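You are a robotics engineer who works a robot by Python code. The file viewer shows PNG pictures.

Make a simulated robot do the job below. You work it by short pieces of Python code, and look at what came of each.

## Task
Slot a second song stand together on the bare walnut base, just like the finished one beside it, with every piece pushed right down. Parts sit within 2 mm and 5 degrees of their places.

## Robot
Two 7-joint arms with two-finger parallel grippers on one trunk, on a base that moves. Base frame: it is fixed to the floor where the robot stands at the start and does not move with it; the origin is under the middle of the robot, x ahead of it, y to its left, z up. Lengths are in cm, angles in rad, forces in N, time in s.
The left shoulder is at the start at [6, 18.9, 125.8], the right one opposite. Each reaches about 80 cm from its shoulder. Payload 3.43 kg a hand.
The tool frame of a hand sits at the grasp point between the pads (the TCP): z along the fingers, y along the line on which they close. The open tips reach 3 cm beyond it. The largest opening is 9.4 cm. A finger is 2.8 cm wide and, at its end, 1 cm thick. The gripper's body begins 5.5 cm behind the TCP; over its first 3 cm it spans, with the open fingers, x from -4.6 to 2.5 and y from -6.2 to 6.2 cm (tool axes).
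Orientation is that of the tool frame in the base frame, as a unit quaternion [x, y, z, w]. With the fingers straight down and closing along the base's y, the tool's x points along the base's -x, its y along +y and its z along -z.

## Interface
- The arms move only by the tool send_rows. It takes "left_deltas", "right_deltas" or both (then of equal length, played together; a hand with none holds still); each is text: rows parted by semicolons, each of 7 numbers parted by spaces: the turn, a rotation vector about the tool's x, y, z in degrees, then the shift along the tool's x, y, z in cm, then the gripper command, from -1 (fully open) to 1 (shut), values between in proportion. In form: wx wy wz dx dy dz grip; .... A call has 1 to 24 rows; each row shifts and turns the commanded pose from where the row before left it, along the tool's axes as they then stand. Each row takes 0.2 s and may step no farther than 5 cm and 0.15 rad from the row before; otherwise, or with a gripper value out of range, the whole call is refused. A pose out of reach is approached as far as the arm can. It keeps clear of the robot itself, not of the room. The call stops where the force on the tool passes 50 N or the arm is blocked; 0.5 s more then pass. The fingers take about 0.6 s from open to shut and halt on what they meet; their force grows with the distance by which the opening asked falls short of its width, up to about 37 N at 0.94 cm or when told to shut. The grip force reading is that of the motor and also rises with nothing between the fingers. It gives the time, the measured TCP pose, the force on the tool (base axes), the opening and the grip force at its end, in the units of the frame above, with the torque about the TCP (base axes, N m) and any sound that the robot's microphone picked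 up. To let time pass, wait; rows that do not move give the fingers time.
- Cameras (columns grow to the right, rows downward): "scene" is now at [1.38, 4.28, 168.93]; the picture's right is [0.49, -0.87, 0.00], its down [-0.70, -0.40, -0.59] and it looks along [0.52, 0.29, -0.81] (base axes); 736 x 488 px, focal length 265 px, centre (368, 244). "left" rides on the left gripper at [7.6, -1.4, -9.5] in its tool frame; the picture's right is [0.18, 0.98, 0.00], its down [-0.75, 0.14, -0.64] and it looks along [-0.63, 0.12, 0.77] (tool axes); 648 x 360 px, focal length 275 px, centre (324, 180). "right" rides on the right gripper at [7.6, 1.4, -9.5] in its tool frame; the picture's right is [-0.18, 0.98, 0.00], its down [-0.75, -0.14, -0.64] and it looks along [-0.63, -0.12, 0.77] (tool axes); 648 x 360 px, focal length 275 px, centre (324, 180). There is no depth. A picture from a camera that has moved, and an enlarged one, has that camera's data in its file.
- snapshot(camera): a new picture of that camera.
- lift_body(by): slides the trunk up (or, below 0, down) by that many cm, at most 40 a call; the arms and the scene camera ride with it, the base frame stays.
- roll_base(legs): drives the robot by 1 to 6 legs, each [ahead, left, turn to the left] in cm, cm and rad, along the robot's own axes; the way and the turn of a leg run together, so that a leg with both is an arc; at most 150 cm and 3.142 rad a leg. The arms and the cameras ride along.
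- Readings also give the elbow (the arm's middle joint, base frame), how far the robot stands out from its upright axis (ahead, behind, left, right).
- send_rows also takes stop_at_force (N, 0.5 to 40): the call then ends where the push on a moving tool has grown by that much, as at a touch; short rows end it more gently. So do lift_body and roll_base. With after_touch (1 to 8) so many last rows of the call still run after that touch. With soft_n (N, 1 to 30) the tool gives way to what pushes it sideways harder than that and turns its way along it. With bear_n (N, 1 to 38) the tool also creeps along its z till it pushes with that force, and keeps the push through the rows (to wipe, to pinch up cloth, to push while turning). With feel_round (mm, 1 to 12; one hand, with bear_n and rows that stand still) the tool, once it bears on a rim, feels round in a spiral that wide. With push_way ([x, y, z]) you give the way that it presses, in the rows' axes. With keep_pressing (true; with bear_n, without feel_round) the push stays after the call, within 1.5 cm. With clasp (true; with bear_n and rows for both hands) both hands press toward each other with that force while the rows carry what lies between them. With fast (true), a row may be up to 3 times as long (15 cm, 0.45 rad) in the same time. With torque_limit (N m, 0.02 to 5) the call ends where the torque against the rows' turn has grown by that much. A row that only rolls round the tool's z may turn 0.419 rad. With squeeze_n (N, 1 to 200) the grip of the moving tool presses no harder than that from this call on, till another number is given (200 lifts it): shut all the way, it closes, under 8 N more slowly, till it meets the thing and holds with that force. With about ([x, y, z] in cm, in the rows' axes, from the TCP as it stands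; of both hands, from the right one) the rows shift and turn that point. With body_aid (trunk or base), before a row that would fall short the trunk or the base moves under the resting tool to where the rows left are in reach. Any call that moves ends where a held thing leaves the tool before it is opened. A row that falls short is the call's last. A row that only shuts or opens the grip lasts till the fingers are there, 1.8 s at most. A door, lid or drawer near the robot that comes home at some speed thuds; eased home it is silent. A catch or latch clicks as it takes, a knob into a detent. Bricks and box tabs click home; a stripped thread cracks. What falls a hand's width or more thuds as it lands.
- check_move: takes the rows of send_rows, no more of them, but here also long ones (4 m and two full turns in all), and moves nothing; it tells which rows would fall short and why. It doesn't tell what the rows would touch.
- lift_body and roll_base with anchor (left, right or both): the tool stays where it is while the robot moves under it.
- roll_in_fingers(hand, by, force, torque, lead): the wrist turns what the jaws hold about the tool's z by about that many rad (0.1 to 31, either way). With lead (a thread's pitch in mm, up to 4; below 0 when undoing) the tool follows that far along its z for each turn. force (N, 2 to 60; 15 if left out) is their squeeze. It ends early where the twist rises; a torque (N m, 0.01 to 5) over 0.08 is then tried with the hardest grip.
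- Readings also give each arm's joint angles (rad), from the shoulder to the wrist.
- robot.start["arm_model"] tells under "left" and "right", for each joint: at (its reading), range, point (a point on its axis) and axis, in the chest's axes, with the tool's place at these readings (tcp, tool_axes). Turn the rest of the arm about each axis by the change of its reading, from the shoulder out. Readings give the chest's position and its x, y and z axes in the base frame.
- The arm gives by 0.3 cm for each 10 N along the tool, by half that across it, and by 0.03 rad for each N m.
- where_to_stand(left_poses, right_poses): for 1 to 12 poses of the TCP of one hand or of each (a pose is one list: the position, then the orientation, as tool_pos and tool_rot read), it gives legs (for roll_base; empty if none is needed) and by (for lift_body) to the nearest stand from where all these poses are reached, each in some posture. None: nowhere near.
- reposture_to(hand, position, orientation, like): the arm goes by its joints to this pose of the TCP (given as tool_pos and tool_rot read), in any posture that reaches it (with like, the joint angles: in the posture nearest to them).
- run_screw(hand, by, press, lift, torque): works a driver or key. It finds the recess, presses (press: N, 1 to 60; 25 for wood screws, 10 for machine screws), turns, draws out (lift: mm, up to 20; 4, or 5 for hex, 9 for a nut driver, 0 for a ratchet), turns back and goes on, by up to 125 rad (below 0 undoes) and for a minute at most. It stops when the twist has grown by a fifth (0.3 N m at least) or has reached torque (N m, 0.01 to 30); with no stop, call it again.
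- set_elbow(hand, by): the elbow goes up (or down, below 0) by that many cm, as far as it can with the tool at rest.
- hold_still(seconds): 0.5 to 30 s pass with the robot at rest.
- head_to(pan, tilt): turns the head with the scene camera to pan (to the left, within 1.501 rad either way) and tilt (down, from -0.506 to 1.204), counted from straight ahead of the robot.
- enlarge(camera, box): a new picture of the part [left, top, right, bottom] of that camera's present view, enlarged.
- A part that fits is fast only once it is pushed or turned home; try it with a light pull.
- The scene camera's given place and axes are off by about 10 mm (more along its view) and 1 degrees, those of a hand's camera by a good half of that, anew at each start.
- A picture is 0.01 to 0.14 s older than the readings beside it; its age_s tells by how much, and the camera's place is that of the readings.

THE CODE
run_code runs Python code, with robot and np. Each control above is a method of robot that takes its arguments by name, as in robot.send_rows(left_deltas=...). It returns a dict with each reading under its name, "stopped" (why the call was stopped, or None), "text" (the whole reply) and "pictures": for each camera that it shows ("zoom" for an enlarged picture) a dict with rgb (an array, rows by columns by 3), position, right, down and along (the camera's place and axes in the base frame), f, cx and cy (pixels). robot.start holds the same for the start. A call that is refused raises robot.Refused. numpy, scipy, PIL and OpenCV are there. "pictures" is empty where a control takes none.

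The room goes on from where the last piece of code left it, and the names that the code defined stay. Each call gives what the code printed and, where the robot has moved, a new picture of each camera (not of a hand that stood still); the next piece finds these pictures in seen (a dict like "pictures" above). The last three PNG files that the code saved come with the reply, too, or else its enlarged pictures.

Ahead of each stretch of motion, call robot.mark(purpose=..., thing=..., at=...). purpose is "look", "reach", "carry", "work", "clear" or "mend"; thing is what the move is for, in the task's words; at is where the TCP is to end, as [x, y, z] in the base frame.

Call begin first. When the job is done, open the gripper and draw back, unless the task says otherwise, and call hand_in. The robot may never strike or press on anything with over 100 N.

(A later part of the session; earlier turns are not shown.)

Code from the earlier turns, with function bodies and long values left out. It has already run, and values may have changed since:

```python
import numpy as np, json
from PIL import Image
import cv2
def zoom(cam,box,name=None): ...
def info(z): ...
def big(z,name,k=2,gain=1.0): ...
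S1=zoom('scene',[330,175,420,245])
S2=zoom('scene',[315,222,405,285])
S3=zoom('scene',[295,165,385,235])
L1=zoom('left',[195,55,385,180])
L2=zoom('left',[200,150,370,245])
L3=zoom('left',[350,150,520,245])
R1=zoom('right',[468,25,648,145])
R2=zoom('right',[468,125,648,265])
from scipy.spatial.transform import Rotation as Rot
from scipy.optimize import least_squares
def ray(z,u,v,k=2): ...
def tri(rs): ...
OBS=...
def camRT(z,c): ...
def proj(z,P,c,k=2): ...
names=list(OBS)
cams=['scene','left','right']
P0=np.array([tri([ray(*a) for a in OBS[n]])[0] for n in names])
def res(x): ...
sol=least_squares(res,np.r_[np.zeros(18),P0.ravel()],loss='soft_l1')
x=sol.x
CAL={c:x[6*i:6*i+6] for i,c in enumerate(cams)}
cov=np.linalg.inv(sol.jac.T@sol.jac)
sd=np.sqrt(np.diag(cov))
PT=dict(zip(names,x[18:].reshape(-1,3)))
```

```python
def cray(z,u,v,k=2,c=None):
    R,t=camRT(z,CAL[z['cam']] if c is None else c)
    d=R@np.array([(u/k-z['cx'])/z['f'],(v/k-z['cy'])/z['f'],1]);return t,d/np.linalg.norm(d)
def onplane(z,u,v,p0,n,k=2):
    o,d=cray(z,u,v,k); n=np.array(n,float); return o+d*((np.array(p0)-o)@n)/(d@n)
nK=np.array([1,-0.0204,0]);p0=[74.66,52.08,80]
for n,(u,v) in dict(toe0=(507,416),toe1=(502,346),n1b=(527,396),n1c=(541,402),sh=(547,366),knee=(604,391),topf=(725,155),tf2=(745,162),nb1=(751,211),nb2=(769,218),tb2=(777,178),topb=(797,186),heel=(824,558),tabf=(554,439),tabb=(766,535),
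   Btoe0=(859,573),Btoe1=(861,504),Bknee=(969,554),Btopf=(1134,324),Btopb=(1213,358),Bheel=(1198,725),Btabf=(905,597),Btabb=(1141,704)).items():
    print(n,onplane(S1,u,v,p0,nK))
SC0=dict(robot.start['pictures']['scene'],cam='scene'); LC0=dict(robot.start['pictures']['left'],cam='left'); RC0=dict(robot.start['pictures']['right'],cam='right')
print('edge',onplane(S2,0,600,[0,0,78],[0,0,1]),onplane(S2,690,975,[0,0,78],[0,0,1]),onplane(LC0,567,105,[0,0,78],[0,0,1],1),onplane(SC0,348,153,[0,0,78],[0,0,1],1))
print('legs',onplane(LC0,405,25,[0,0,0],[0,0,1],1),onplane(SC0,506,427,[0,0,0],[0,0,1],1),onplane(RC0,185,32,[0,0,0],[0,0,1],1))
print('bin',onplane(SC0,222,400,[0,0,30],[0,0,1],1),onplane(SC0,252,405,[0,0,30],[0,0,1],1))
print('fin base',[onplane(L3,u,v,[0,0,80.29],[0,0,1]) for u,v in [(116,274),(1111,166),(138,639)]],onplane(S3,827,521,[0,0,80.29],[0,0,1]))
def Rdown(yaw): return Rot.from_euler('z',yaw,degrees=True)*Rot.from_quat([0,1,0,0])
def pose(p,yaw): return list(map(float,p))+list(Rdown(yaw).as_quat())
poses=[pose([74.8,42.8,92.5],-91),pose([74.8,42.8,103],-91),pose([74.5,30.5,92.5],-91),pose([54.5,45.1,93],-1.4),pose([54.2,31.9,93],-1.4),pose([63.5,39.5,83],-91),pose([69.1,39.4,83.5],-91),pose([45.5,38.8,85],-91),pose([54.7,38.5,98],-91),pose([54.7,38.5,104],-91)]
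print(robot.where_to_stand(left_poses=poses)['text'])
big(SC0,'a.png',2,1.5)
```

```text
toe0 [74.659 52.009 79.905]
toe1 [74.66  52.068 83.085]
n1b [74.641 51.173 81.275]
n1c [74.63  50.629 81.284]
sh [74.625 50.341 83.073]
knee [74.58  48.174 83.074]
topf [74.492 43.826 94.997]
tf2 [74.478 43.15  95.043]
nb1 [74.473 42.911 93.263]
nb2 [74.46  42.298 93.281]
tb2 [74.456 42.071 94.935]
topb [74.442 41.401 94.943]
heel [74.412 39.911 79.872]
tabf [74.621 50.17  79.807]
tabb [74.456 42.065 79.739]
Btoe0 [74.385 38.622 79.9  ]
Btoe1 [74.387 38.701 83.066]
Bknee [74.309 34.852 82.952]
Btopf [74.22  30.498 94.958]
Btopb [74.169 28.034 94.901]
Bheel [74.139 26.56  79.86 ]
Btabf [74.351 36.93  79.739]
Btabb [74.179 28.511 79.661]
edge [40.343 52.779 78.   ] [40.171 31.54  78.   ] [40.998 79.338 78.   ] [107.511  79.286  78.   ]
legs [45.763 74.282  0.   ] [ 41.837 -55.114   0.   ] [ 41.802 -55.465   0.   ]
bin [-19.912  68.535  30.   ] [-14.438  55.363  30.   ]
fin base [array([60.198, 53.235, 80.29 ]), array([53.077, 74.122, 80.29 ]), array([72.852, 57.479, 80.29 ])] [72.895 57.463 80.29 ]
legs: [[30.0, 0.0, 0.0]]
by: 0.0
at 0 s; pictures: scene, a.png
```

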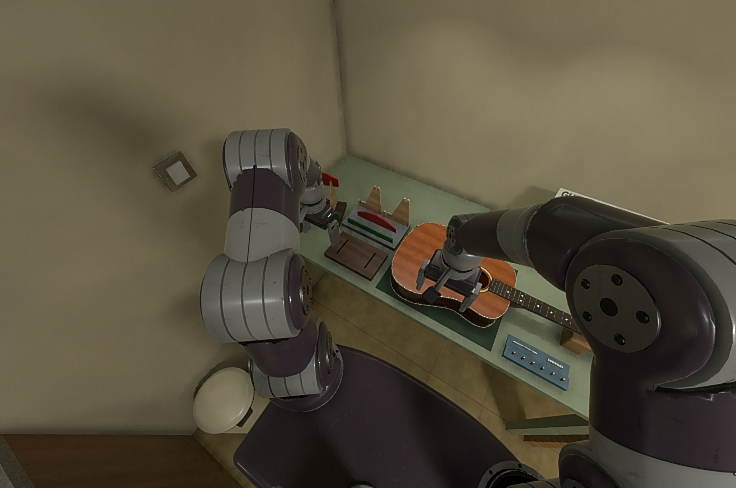

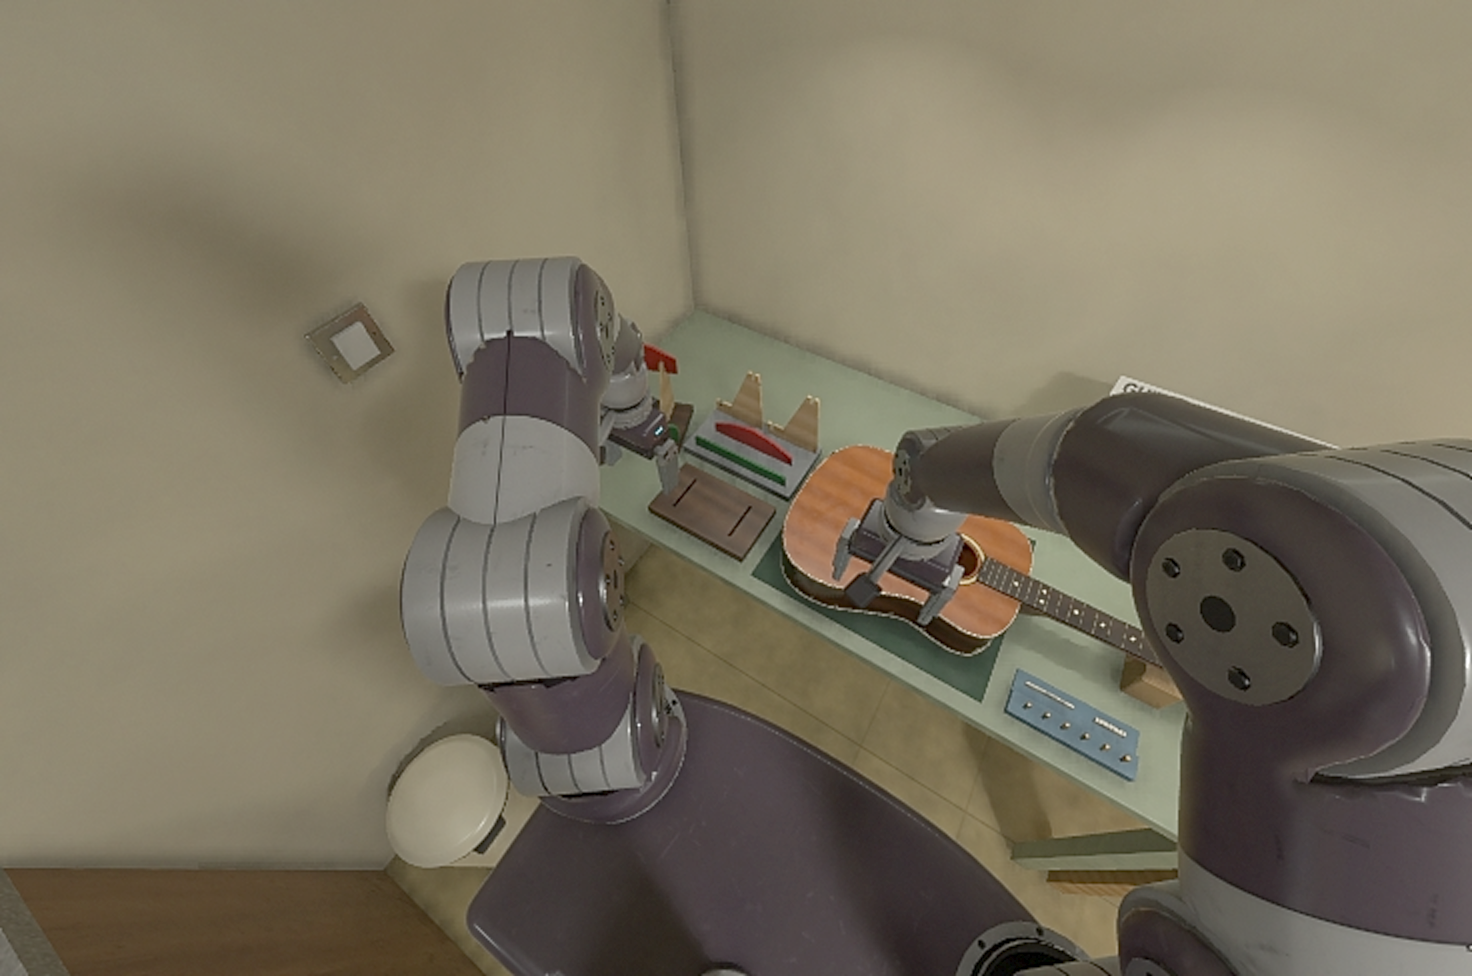

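```python
for zz in (100,104,108):
    print(zz,[onplane(SC0,u,v,[0,0,zz],[0,0,1])[:2] for u,v in [(612,748),(680,692),(790,732),(900,805),(990,900),(468,915)]])
AM=robot.start['arm_model']
def fk(q,h='left'):
    m=AM[h];R=np.eye(3);t=np.zeros(3);pts=[]
    for i in range(7):
        a=np.array(m['axis'][i]);a=a/np.linalg.norm(a);p=np.array(m['point'][i])
        pts.append(R@p+t)
        Ri=Rot.from_rotvec(a*(q[i]-m['at'][i])).as_matrix()
        t=R@(p-Ri@p)+t;R=R@Ri
    return R@np.array(m['tcp'])+t,R@np.array(m['tool_axes']).T,np.array(pts)
def ik(p,Rm,q0,h='left'):
    rg=np.array(AM[h]['range'])
    def f(q):
        t,R,_=fk(q,h)
        return np.r_[t-p,50*Rot.from_matrix(R.T@Rm).as_rotvec(),0.2*(q-q0)]
    s=least_squares(f,np.clip(q0,rg[:,0]+.06,rg[:,1]-.06),bounds=(rg[:,0]+.05,rg[:,1]-.05))
    return s.x,np.linalg.norm(s.fun[:6])
T=[([74.8,44,90.8],-91),([74.8,44,100],-91),([74.5,30.7,90.8],-91),([53.3,45.1,91],-1.4),([53,31.9,91],-1.4),([63.5,40.5,83.3],-91),([69.1,40.4,83.5],-91),([46,40,85],-91),([54.7,40,98],-91),([54.7,40,103],-91)]
for st in ([20,10],[22,10],[24,8]):
    ch=np.array([st[0]+.15,st[1]+.25,125.76]);q=np.array(AM['left']['at'])
    print(st)
    for p,y in T:
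        q,e=ik(np.array(p)-ch,Rdown(y).as_matrix(),q); print('  ',p,q,round(e,2))
```

```text
100 [array([ 5.168, 22.911]), array([14.499, 19.565]), array([17.3  ,  5.644]), array([16.768, -8.288]), array([ 13.451, -19.076]), array([-14.346,  25.863])]
104 [array([ 5.013, 21.8  ]), array([13.798, 18.65 ]), array([16.436,  5.543]), array([15.935, -7.575]), array([ 12.812, -17.732]), array([-13.359,  24.58 ])]
108 [array([ 4.858, 20.689]), array([13.098, 17.734]), array([15.572,  5.442]), array([15.102, -6.861]), array([ 12.173, -16.387]), array([-12.372,  23.296])]
[20, 10]
   [74.8, 44, 90.8] [ 0.299  1.105  0.546  0.722  0.001  0.771 -1.888] 0.0
   [74.8, 44, 100] [ 0.299  0.854  0.561  0.86   0.001  0.868 -1.888] 0.0
   [74.5, 30.7, 90.8] [ 0.035  0.988  0.642  0.837  0.002  0.677 -1.625] 0.0
   [53.3, 45.1, 91] [ 0.534  0.489  1.013  1.463  0.003  0.178 -0.561] 0.01
   [53, 31.9, 91] [ 0.108  0.482  0.96   1.695  0.205  0.006 -0.337] 0.0
   [63.5, 40.5, 83.3] [ 0.298  1.005  0.691  1.179  0.003  0.268 -1.889] 0.01
   [69.1, 40.4, 83.5] [ 0.259  1.15   0.547  1.     0.002  0.445 -1.849] 0.0
   [46, 40, 85] [ 0.504  0.702  0.99   1.679 -0.002 -0.228 -2.09 ] 0.0
   [54.7, 40, 98] [ 0.367  0.381  0.75   1.802  0.004  0.21  -1.959] 0.0
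   [54.7, 40, 103] [ 0.367  0.247  0.685  1.879  0.002  0.332 -1.957] 0.0
[22, 10]
   [74.8, 44, 90.8] [ 0.311  1.009  0.639  0.791  0.001  0.704 -1.9  ] 0.0
   [74.8, 44, 100] [ 0.311  0.76   0.644  0.928  0.001  0.811 -1.9  ] 0.0
   [74.5, 30.7, 90.8] [ 0.037  0.9    0.727  0.9    0.002  0.616 -1.627] 0.0
   [53.3, 45.1, 91] [ 0.568  0.436  1.072  1.493  0.004  0.142 -0.596] 0.01
   [53, 31.9, 91] [ 0.116  0.353  1.14   1.645  0.228  0.005 -0.369] 0.0
   [63.5, 40.5, 83.3] [ 0.314  0.906  0.859  1.133  0.003  0.245 -1.905] 0.01
   [69.1, 40.4, 83.5] [ 0.271  1.047  0.714  0.972  0.002  0.411 -1.861] 0.0
   [46, 40, 85] [ 0.549  0.606  1.149  1.622 -0.002 -0.234 -2.136] 0.0
   [54.7, 40, 98] [ 0.392  0.268  0.894  1.782  0.004  0.2   -1.983] 0.0
   [54.7, 40, 103] [ 0.392  0.13   0.82   1.867  0.002  0.326 -1.982] 0.0
[24, 8]
   [74.8, 44, 90.8] [ 0.363  0.952  0.692  0.833  0.001  0.665 -1.952] 0.0
   [74.8, 44, 100] [ 0.363  0.703  0.692  0.971  0.001  0.777 -1.952] 0.0
   [74.5, 30.7, 90.8] [ 0.083  0.826  0.796  0.961  0.002  0.561 -1.673] 0.0
   [53.3, 45.1, 91] [ 0.661  0.411  1.105  1.489  0.003  0.138 -0.688] 0.01
   [53, 31.9, 91] [ 0.21   0.327  1.167  1.691 -0.019 -0.041 -0.216] 0.01
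   [63.5, 40.5, 83.3] [ 0.383  0.878  0.887  1.169  0.003  0.209 -1.974] 0.01
   [69.1, 40.4, 83.5] [ 0.33   1.007  0.751  1.016  0.002  0.368 -1.921] 0.0
   [46, 40, 85] [ 0.683  0.598  1.164  1.627 -0.001 -0.246 -2.271] 0.0
   [54.7, 40, 98] [ 0.485  0.245  0.909  1.812  0.003  0.177 -2.077] 0.0
   [54.7, 40, 103] [ 0.485  0.105  0.832  1.9    0.002  0.306 -2.075] 0.0
at 0 s; pictures: none, as the robot has not moved
```

```python
im=cv2.resize(SC0['rgb'],None,fx=3,fy=3,interpolation=cv2.INTER_CUBIC);im=(255*(im/255.)**(1/1.5)).astype(np.uint8)
for st,col in (([20,10],(255,0,0)),([17,12],(0,255,0)),([18,16],(0,128,255))):
    for grp in (['B_nl','B_nr','B_fr','B_fl'],['SL_nl','SL_fl'],['SR_nl','SR_fl']):
        uv=proj(SC0,np.array([PT[n] for n in grp])-[st[0],st[1],0],CAL['scene'],3)
        cv2.polylines(im,[uv.astype(np.int32)],True,col,1)
Image.fromarray(im[350:1250,550:1650]).save('a.png')
for st in ([17,12],[18,12]):
    ch=np.array([st[0]+.15,st[1]+.25,125.76]);q=np.array(AM['left']['at'])
    print(st)
    for p,y in T:
        q,e=ik(np.array(p)-ch,Rdown(y).as_matrix(),q); print('  ',p,q,round(e,2))
```

```text
[17, 12]
   [74.8, 44, 90.8] [ 0.246  1.245  0.407  0.627  0.001  0.864 -1.835] 0.01
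   [74.8, 44, 100] [ 0.246  1.041  0.287  0.906  0.001  0.91  -1.835] 0.0
   [74.5, 30.7, 90.8] [-0.006  1.186  0.347  0.869  0.002  0.74  -1.584] 0.0
   [53.3, 45.1, 91] [ 0.436  0.66   0.738  1.595  0.005  0.15  -0.466] 0.01
   [53, 31.9, 91] [ 0.031  0.627  0.748  1.73   0.037  0.037 -0.092] 0.01
   [63.5, 40.5, 83.3] [ 0.231  1.123  0.5    1.208  0.003  0.313 -1.821] 0.01
   [69.1, 40.4, 83.5] [ 0.201  1.281  0.354  0.998  0.002  0.509 -1.791] 0.0
   [46, 40, 85] [ 0.374  0.807  0.811  1.743 -0.003 -0.217 -1.958] 0.0
   [54.7, 40, 98] [ 0.277  0.507  0.583  1.821  0.004  0.232 -1.869] 0.0
   [54.7, 40, 103] [ 0.277  0.377  0.526  1.89   0.003  0.35  -1.868] 0.0
[18, 12]
   [74.8, 44, 90.8] [ 0.251  1.183  0.469  0.668  0.001  0.824 -1.84 ] 0.01
   [74.8, 44, 100] [ 0.251  0.933  0.482  0.818  0.001  0.91  -1.84 ] 0.0
   [74.5, 30.7, 90.8] [-0.006  1.086  0.541  0.776  0.002  0.74  -1.584] 0.0
   [53.3, 45.1, 91] [ 0.449  0.534  0.95   1.475  0.004  0.184 -0.477] 0.01
   [53, 31.9, 91] [ 0.032  0.468  1.003  1.588  0.015  0.084 -0.071] 0.0
   [63.5, 40.5, 83.3] [ 0.236  1.015  0.717  1.081  0.003  0.33  -1.827] 0.01
   [69.1, 40.4, 83.5] [ 0.206  1.182  0.554  0.894  0.002  0.513 -1.796] 0.0
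   [46, 40, 85] [ 0.389  0.678  1.024  1.622 -0.004 -0.181 -1.973] 0.0
   [54.7, 40, 98] [ 0.286  0.376  0.786  1.723  0.003  0.258 -1.877] 0.0
   [54.7, 40, 103] [ 0.286  0.244  0.725  1.799  0.002  0.375 -1.876] 0.0
at 0 s; pictures: a.png
```

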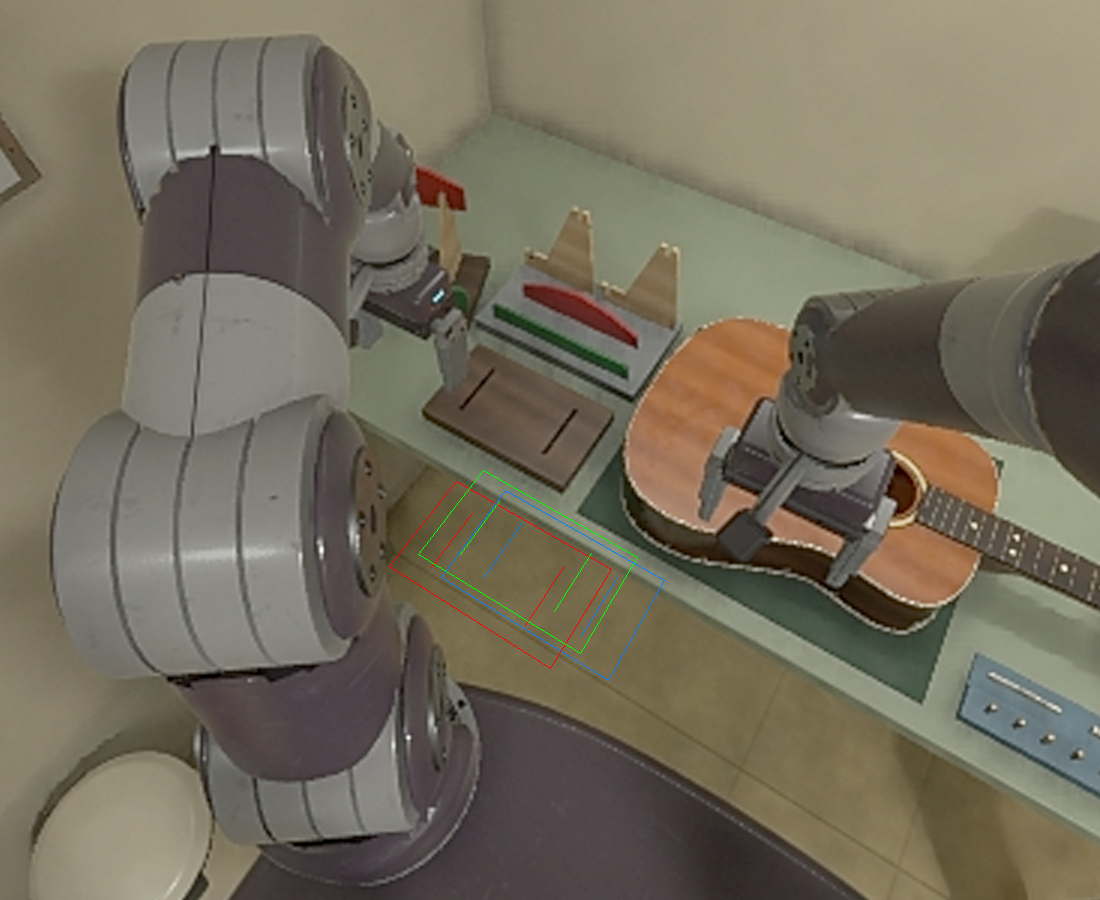

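```python
robot.mark(purpose='reach',thing='first side piece of the song stand',at=[57.8,51.6,107.4])
ST=robot.roll_base(legs=[[20,10,0]])
print(ST['text'])
```

```text
clock: 2.2
left_tool_pos: [57.95, 51.68, 107.33]
left_tool_rot: [-0.002, 1.0, -0.002, -0.002]
left_ft_force: [-0.1, 0.3, -0.2]
left_torque: [-0.01, 0.0, 0.01]
left_grip_width: 9.41
left_gripper_force: 0.2
left_joint angles: [0.618, 0.171, 0.908, 1.332, 0.0, 0.733, -0.618]
left_elbow: [41.17, 39.8, 145.75]
right_tool_pos: [55.13, 13.7, 112.94]
right_tool_rot: [0.0, 1.0, -0.001, -0.002]
right_ft_force: [-0.3, 0.5, -0.6]
right_torque: [-0.01, 0.02, -0.01]
right_grip_width: 9.41
right_gripper_force: 0.1
right_joint angles: [-0.661, 0.312, 0.271, 1.866, 0.0, 0.695, 0.661]
right_elbow: [38.97, 1.08, 152.08]
trunk travel left (down, up): [-82.9, 16.1]
robot x, y, heading: [20.22, 10.38, -0.001]
stands out: [43.5, 26.2, 47.9, 27.8]
chest position: [20.38, 10.2, 125.64]
chest axes: [[1.0, 0.0016, -0.0025], [-0.0016, 1.0, -0.0021], [0.0025, 0.0021, 1.0]]
head pan, tilt: [0.515, 0.934]
at 2 s; pictures: scene, right, left
```

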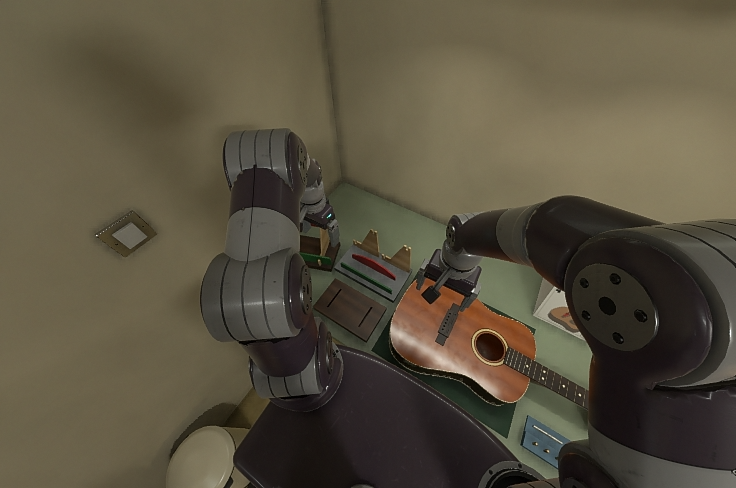

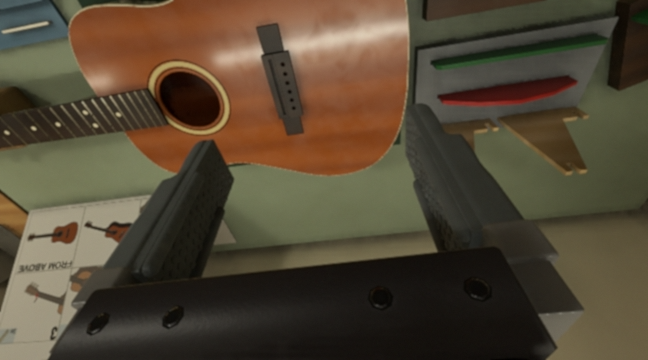

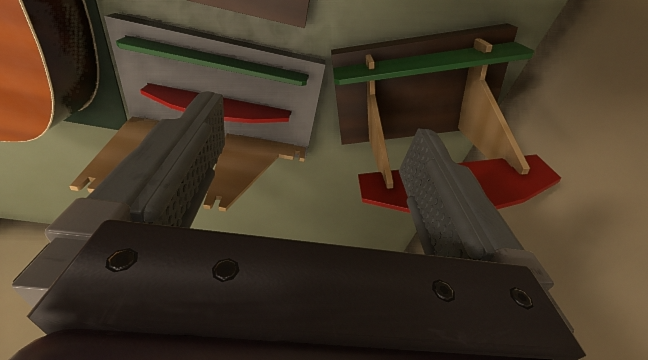

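```python
def zoom(cam,box,name=None,gain=1.5):
    z=robot.enlarge(camera=cam,box=[int(b) for b in box])['pictures']['zoom']; z['cam']=cam
    z['tp']=np.array(ST['left_tool_pos']); z['tq']=np.array(ST['left_tool_rot'])
    if name: big(z,name,2,gain)
    return z
L4=zoom('left',[95,0,345,140],'a.png')
L5=zoom('left',[60,90,320,230],'b.png')
L6=zoom('left',[320,15,570,220],'c.png')
```

```text
at 2 s; pictures: a.png, b.png, c.png
```

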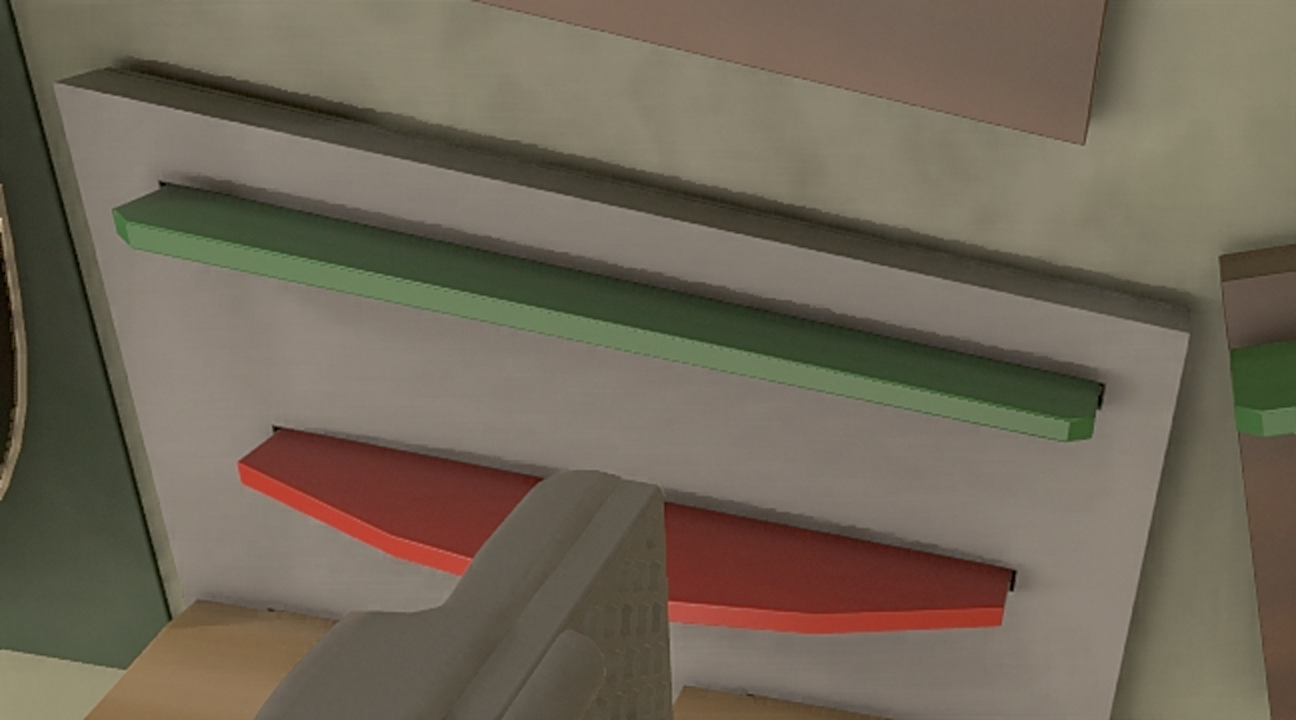

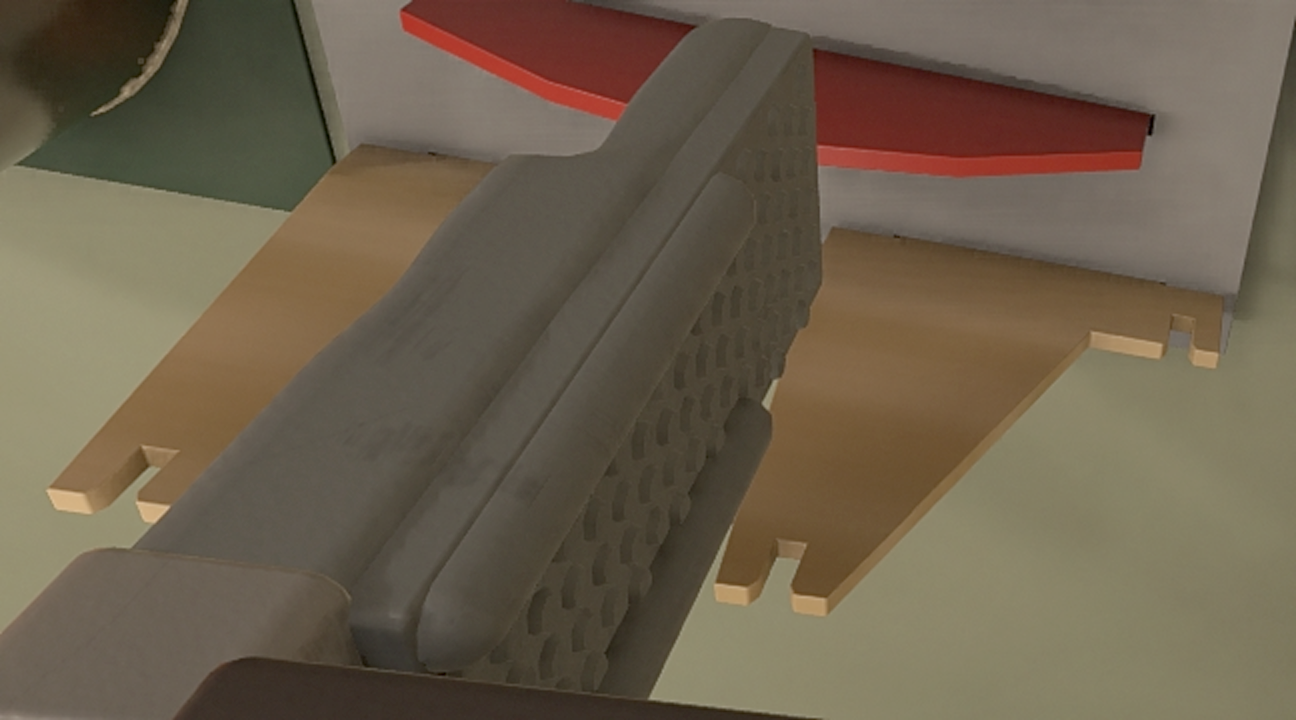

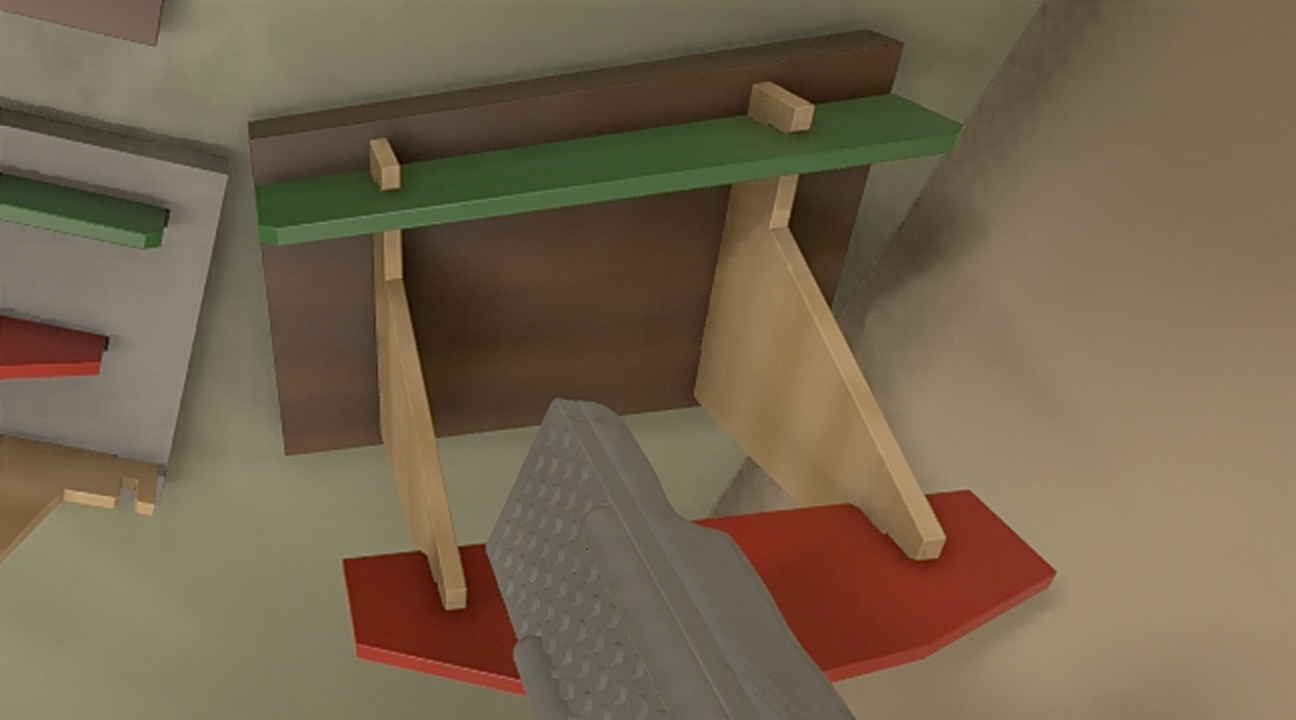

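```python
S4=zoom('scene',[325,225,425,303],'a.png')
S5=zoom('scene',[305,272,400,345],'b.png')
R3=zoom('right',[410,0,630,180],'c.png')
```

```text
at 2 s; pictures: a.png, b.png, c.png
```

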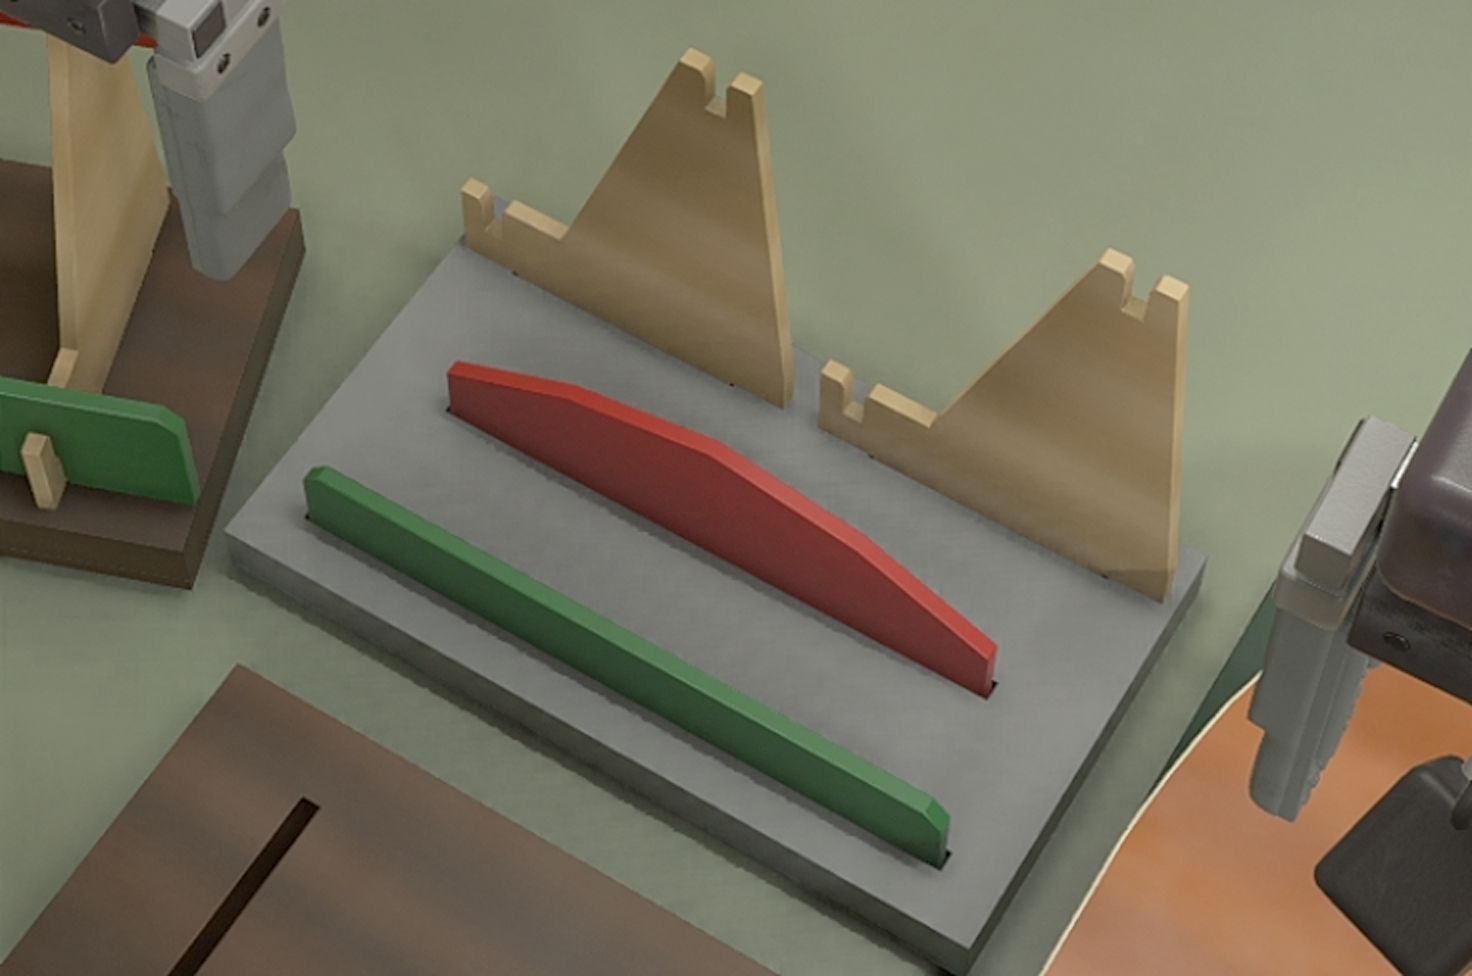

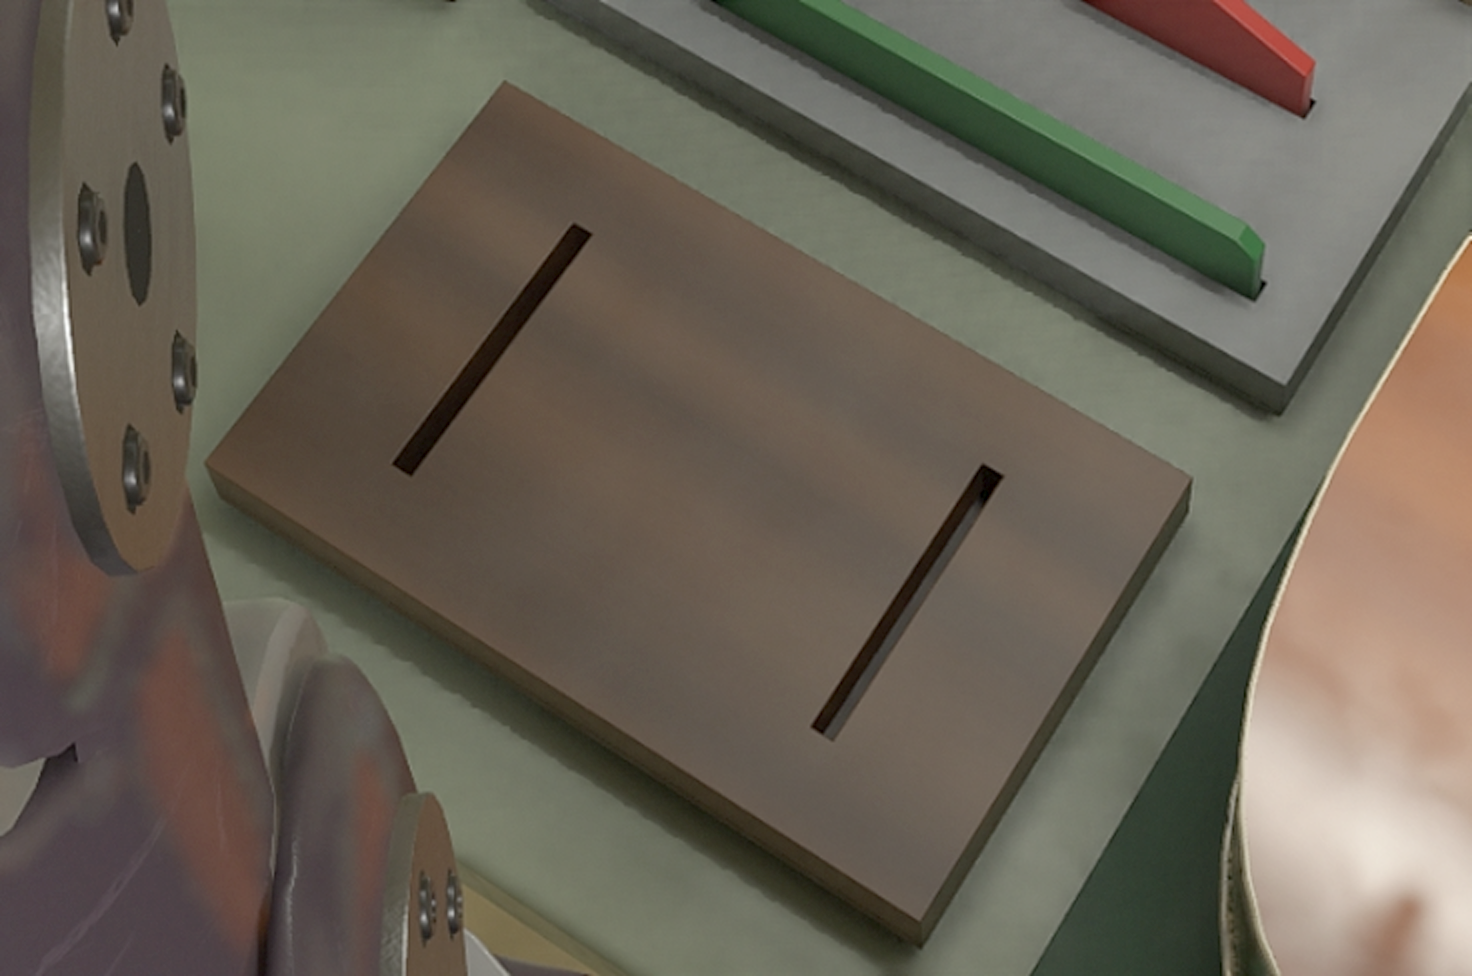

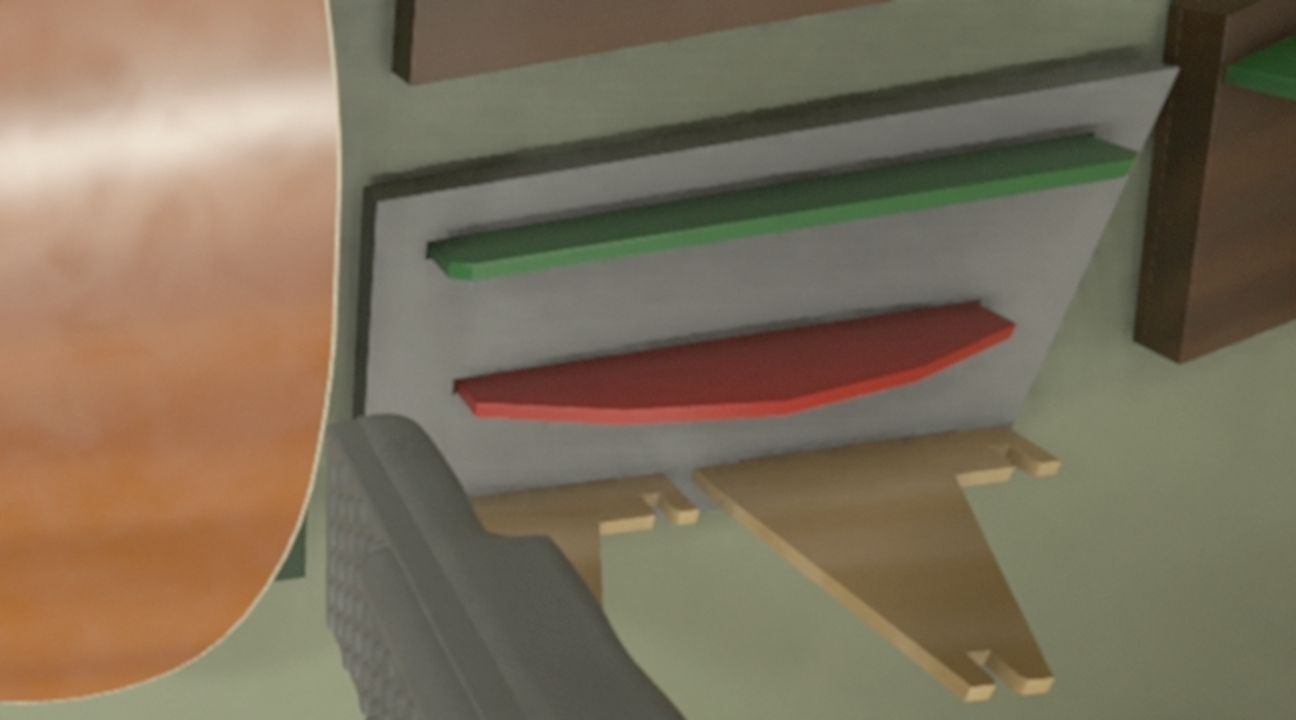

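```python
def add(z,**kw):
    for n,(u,v) in kw.items():
        OBS[n]=[o for o in OBS.get(n,[]) if o[0] is not z]+[(z,u,v)]
add(L4,B_fl=(1085,145),K_nl=(1190,333),K_nr=(54,83),G_r0=(166,184),G_l0=(1099,383),G_rt=(126,224),G_lt=(1072,419),R_r0=(279,427),R_rt=(238,461),R_l0=(1010,569),R_lt=(1004,606),Bs_heel=(198,600),A_heel=(684,687),A_tabb=(749,694),Bs_tabb=(268,609))
add(L5,R_rt=(401,11),R_l0=(1149,114),R_lt=(1143,150),Bs_heel=(360,145),A_heel=(831,228),A_toe0=(1223,295),A_toe1=(1219,353),A_knee=(1091,332),A_topf=(827,598),A_topb=(715,585),Bs_topb=(47,489),A_tabb=(894,236),A_tabf=(1166,284),Bs_tabb=(428,153),A_nb1=(807,543),A_nb2=(778,539))
add(S4,K_nl=(226,530),K_nr=(969,949),K_fr=(1206,560),B_fl=(238,663),G_l0=(308,518),G_r0=(939,866),G_rt=(921,806),G_lt=(314,475),R_l0=(449,411),R_r0=(986,696),R_lt=(448,373),R_rt=(990,658),R_top=(711,453),A_toe0=(467,246),A_toe1=(461,187),A_knee=(561,240),A_topf=(680,59),A_topb=(753,96),A_heel=(785,409),A_tabf=(513,273),A_tabb=(733,386),Bs_toe0=(819,427),Bs_toe1=(821,371),Bs_knee=(930,428),Bs_topf=(1099,261),Bs_topb=(1180,301),Bs_heel=(1163,603),Bs_tabf=(869,457),Bs_tabb=(1105,578),F_nr=(184,552),F_fr=(299,210),A_nb1=(705,107),A_nb2=(724,116))
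add(S1,K_fr=(1242,687),A_heel=(824,558),A_tabf=(554,439),Bs_toe0=(859,573),Bs_toe1=(861,504),Bs_knee=(969,554),Bs_topf=(1134,324),Bs_topb=(1213,358),Bs_heel=(1198,725),Bs_tabf=(905,597),Bs_tabb=(1142,704),F_fr=(339,381))
add(S2,K_nr=(1272,411))
add(S5,B_nl=(205,463),B_fl=(504,81),B_fr=(1193,479),B_nr=(922,922),SL_nl=(391,463),SL_nr=(412,475),SL_fl=(574,223),SL_fr=(593,234),SR_nl=(810,728),SR_nr=(833,741),SR_fl=(982,463),SR_fr=(1004,476),K_nr=(1285,386))
add(R3,B_fr=(410,83),K_nr=(376,201),K_nl=(1179,66),G_l0=(1092,136),G_r0=(431,243),R_r0=(458,381),R_l0=(978,302),R_rt=(476,403),R_lt=(1015,323),A_heel=(696,469),A_toe0=(1010,426),A_toe1=(1060,461),A_knee=(957,476),A_topf=(1053,678),A_topb=(966,687),Bs_toe0=(662,474),Bs_toe1=(699,511),Bs_knee=(600,522),F_fr=(1180,362),F_nr=(1227,13))
add(L6,F_nr=(250,139),F_fr=(286,456),F_nl=(904,43)); add(L3,F_nr=(116,274),F_nl=(1111,166),F_fr=(138,639))
def vid(z): return (z['cam'],)+tuple(np.round(z['position'],2))+tuple(np.round(z['along'],3))
VOFF={}
FLAT=[(['B_nl','B_nr','B_fl','B_fr','SL_nl','SL_nr','SL_fl','SL_fr','SR_nl','SR_nr','SR_fl','SR_fr','F_nr','F_fr','F_nl'],0.02),(['K_nl','K_nr','K_fr','G_l0','G_r0','R_l0','R_r0','A_tabf','A_tabb','Bs_tabf','Bs_tabb'],0.05)]
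EXTRA=[]
def BA(show=True,thr=2.5):
    global CAL,PT,VOFF
    names=[n for n in OBS if len({vid(o[0]) for o in OBS[n]})>1]
    views=sorted({vid(o[0]) for n in names for o in OBS[n]})
    grp={}
    for i,n in enumerate(names):
        for z,u,v in OBS[n]: grp.setdefault(id(z),[z,[],[]]); grp[id(z)][1].append(i); grp[id(z)][2].append((u,v))
    G=[(z,views.index(vid(z)),cams.index(z['cam']),np.array(i),np.array(uv,float)) for z,i,uv in grp.values()]
    nv=len(views);o=18+6*nv
    def res(x):
        C=x[:18].reshape(3,6);V=x[18:o].reshape(-1,6);P=x[o:].reshape(-1,3)
        r=[((proj(z,P[i],C[c]+V[k])-uv)/1.2).ravel() for z,k,c,i,uv in G]
        r+=[C[0]/[.7,.7,1.0,.012,.012,.012],(C[1:]/[.35,.35,.5,.007,.007,.007]).ravel(),(V/[.03,.03,.03,.001,.001,.001]).ravel()]
        for g,s in FLAT:
            zs=P[[names.index(n) for n in g if n in names],2]; r.append((zs-zs.mean())/s)
        for e in EXTRA: r.append(np.atleast_1d(e(C,dict(zip(names,P)))))
        return np.concatenate(r)
    x0=np.r_[np.concatenate([CAL[c] for c in cams]),np.concatenate([VOFF.get(v,np.zeros(6)) for v in views]),np.concatenate([PT[n] if n in PT else tri([cray(*a) for a in OBS[n]])[0] for n in names])]
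    sol=least_squares(res,x0,loss='soft_l1',f_scale=1.5,x_scale='jac',max_nfev=30);x=sol.x
    sd=np.sqrt(np.diag(np.linalg.inv(sol.jac.T@sol.jac)))
    CAL={c:x[6*i:6*i+6] for i,c in enumerate(cams)};VOFF=dict(zip(views,x[18:o].reshape(-1,6)));PT=dict(zip(names,x[o:].reshape(-1,3)))
    print('cost',sol.cost,len(sol.fun)-len(x))
    for i,c in enumerate(cams): print(c,CAL[c][:3],np.degrees(CAL[c][3:]),'sd',sd[6*i:6*i+3],np.degrees(sd[6*i+3:6*i+6]))
    for i,n in enumerate(names):
        e=[(z['cam'],u,v,np.round(proj(z,PT[n],CAL[z['cam']]+VOFF[vid(z)])[0]-[u,v],1)) for z,u,v in OBS[n]]
        bad=[a for a in e if np.abs(a[3]).max()>thr]
        if show or bad: print(n,PT[n],sd[o+3*i:o+3*i+3].round(2),bad)
BA()
for v in VOFF: print(v[0],VOFF[v][:3],np.degrees(VOFF[v][3:]))
print(ST['left_tool_rot'],ST['left_tool_pos'])
```

```text
cost 104.48827266464573 265
scene [ 1.318 -0.476  1.591] [-0.535 -1.236 -0.417] sd [0.327 0.296 0.387] [0.108 0.137 0.121]
left [-0.131  0.1   -0.128] [0.157 0.309 0.249] sd [0.268 0.273 0.377] [0.114 0.127 0.119]
right [ 0.16  -0.369 -0.394] [-0.416 -0.036  0.197] sd [0.264 0.283 0.381] [0.13  0.124 0.119]
B_nl [44.21  49.69  80.896] [0.33 0.27 0.35] []
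B_nr [43.672 27.753 80.897] [0.33 0.27 0.35] []
B_fl [57.331 49.395 80.891] [0.33 0.27 0.35] []
B_fr [56.737 27.423 80.897] [0.33 0.27 0.35] []
Bb_nl [44.102 49.627 78.785] [0.34 0.28 0.4 ] []
Bb_nr [43.667 27.784 78.598] [0.33 0.27 0.35] []
SL_nl [46.645 45.487 80.893] [0.33 0.27 0.35] []
SL_nr [46.629 44.845 80.903] [0.33 0.27 0.35] []
SL_fl [54.713 45.275 80.895] [0.33 0.27 0.35] []
SL_fr [54.693 44.654 80.902] [0.33 0.27 0.35] []
SR_nl [46.308 32.494 80.896] [0.33 0.27 0.35] []
SR_nr [46.301 31.841 80.907] [0.33 0.27 0.35] []
SR_fl [54.377 32.298 80.895] [0.33 0.27 0.35] []
SR_fr [54.349 31.655 80.904] [0.33 0.27 0.35] []
K_nl [61.066 52.527 80.496] [0.34 0.28 0.35] []
G_l0 [62.69  50.524 80.557] [0.34 0.28 0.35] []
G_r0 [62.21  28.496 80.472] [0.33 0.27 0.35] [('scene', 981, 955, array([-2.6, -0.2]))]
G_rt [62.278 29.137 83.288] [0.33 0.27 0.35] [('right', 478, 221, array([2.8, 2.5])), ('scene', 921, 806, array([4.4, 5. ]))]
R_l0 [68.151 48.862 80.534] [0.34 0.28 0.35] []
R_r0 [67.751 29.857 80.466] [0.34 0.27 0.35] []
R_top [67.998 39.36  85.913] [0.34 0.27 0.35] []
R_lt [68.248 48.869 82.575] [0.34 0.28 0.35] [('left', 1001, 560, array([ 0.7, -4.1]))]
R_rt [67.786 29.921 82.667] [0.34 0.27 0.35] []
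A_toe0 [73.656 51.793 80.717] [0.35 0.28 0.36] []
A_toe1 [73.866 51.884 83.546] [0.35 0.28 0.36] []
A_knee [73.673 48.045 83.709] [0.34 0.28 0.35] []
A_topf [73.634 43.661 95.438] [0.34 0.27 0.35] []
A_topb [73.624 41.253 95.389] [0.34 0.27 0.35] []
K_nr [60.444 26.591 80.456] [0.33 0.27 0.35] []
G_lt [62.636 49.969 83.527] [0.34 0.27 0.37] []
Bs_heel [73.182 26.683 80.584] [0.34 0.28 0.36] []
A_heel [73.516 39.879 80.565] [0.34 0.28 0.36] []
A_tabb [73.485 41.72  80.499] [0.34 0.28 0.36] []
Bs_tabb [73.115 28.535 80.547] [0.34 0.28 0.35] []
Bs_topb [73.219 28.059 95.446] [0.33 0.27 0.35] []
A_tabf [73.683 49.993 80.501] [0.35 0.28 0.36] []
A_nb1 [73.558 42.809 93.884] [0.34 0.27 0.35] []
A_nb2 [73.529 42.173 93.907] [0.34 0.27 0.35] []
K_fr [75.227 26.198 80.51 ] [0.35 0.28 0.36] []
Bs_toe0 [73.533 38.636 80.463] [0.36 0.29 0.4 ] []
Bs_toe1 [73.533 38.68  83.598] [0.36 0.29 0.39] []
Bs_knee [73.298 34.831 83.691] [0.36 0.28 0.4 ] []
Bs_topf [73.256 30.474 95.497] [0.37 0.28 0.4 ] []
Bs_tabf [73.305 36.817 80.516] [0.35 0.28 0.36] []
F_nr [59.612 53.015 80.894] [0.34 0.28 0.35] [('right', 1227, 13, array([0.8, 2.9]))]
F_fr [72.064 57.212 80.894] [0.35 0.28 0.35] []
F_nl [52.653 73.804 80.895] [0.34 0.3  0.35] []
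left [ 0.009 -0.008 -0.017] [ 0.011 -0.006 -0.014]
left [-0.01   0.009  0.016] [-0.008  0.011  0.019]
right [-0.019  0.004  0.007] [-0.016 -0.037 -0.008]
right [ 0.02  -0.006 -0.008] [0.009 0.036 0.012]
scene [-0.006 -0.003  0.022] [ 0.006 -0.023  0.011]
scene [ 0.007  0.003 -0.02 ] [-0.009  0.017 -0.014]
[-0.002, 1.0, -0.002, -0.002] [57.95, 51.68, 107.33]
at 2 s; pictures: none, as the robot has not moved
```

```python
from scipy.spatial.transform import Slerp
from scipy.interpolate import PchipInterpolator
def cur(): return np.array(ST['left_tool_pos'],float),Rot.from_quat(ST['left_tool_rot'])
def gv(w): return float(np.clip(1-2*w/9.4,-1,1))
def torows(ps,Rs,gs):
    out=[]
    for i in range(1,len(ps)):
        w=(Rs[i-1].inv()*Rs[i]).as_rotvec(degrees=True); d=Rs[i-1].inv().apply(ps[i]-ps[i-1])
        out.append(' '.join('%.4f'%a for a in [*w,*d,gs[i]]))
    return '; '.join(out)
def curve(pts,rad=3.0):
    pts=[np.array(p,float) for p in pts];out=[pts[0]]
    for a,b,c in zip(pts,pts[1:],pts[2:]):
        r1=min(rad,np.linalg.norm(b-a)/2);r2=min(rad,np.linalg.norm(c-b)/2)
        s=b+(a-b)/np.linalg.norm(a-b)*r1;e=b+(c-b)/np.linalg.norm(c-b)*r2
        out+=[(1-t)**2*s+2*t*(1-t)*b+t*t*e for t in np.linspace(0,1,12)]
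    out.append(pts[-1]);out=np.array(out)
    L=np.r_[0,np.cumsum(np.linalg.norm(np.diff(out,axis=0),axis=1))]
    return lambda s: np.array([np.interp(s*L[-1],L,out[:,k]) for k in range(3)])
def ease(t,a=0.2):
    t=np.clip(t,0,1);v=1/(1-a)
    return np.where(t<a,v*t*t/(2*a),np.where(t>1-a,1-v*(1-t)**2/(2*a),v*(t-a/2)))
def plan(way,R1,g,n,rot=(0,1),rad=3.0,g0=None,start=None):
    p0,R0=start or cur();f=curve([p0]+list(way),rad);t=np.linspace(0,1,n+1)
    ps=[f(s) for s in ease(t)]
    sl=Slerp([0,1],Rot.concatenate([R0,R1]));Rs=[sl(float(np.clip(s,0,1))) for s in ease((t-rot[0])/(rot[1]-rot[0]),0.15)]
    gs=[g if g0 is None else g0+(g-g0)*min(1,2*s) for s in t]
    return torows(ps,Rs,gs)
def short(r):
    p,R=np.array(r['left_tool_pos']),Rot.from_quat(r['left_tool_rot'])
    print('t',r['clock'],'stop',r['stopped'],'pos',p,'yaw/tilt',(R*Rot.from_quat([0,1,0,0]).inv()).as_euler('zyx',degrees=True).round(2),'F',r['left_ft_force'],'T',r['left_torque'],'w',r['left_grip_width'],r['left_gripper_force'],'q',r['left_joint angles'])
    for l in r['text'].split('\n'):
        if not l.startswith(('clock','left_','right_','trunk','robot x','stands','chest','head')): print('   |',l)
def send(rows,**kw):
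    global ST
    ST=robot.send_rows(left_deltas=rows,**kw);short(ST);return ST
rows=plan([[73.9,44,105],[73.9,44,100]],Rdown(-91.3),gv(4.0),15,rot=(0,0.9),g0=-1)
print(robot.check_move(left_deltas=rows)['text'])
F1=zoom('left',[60,85,300,295],'a.png',1.8);F2=zoom('left',[380,115,580,320],'b.png',1.8)
```

```text
every row is in reach
at 2 s; pictures: scene, a.png, b.png
```

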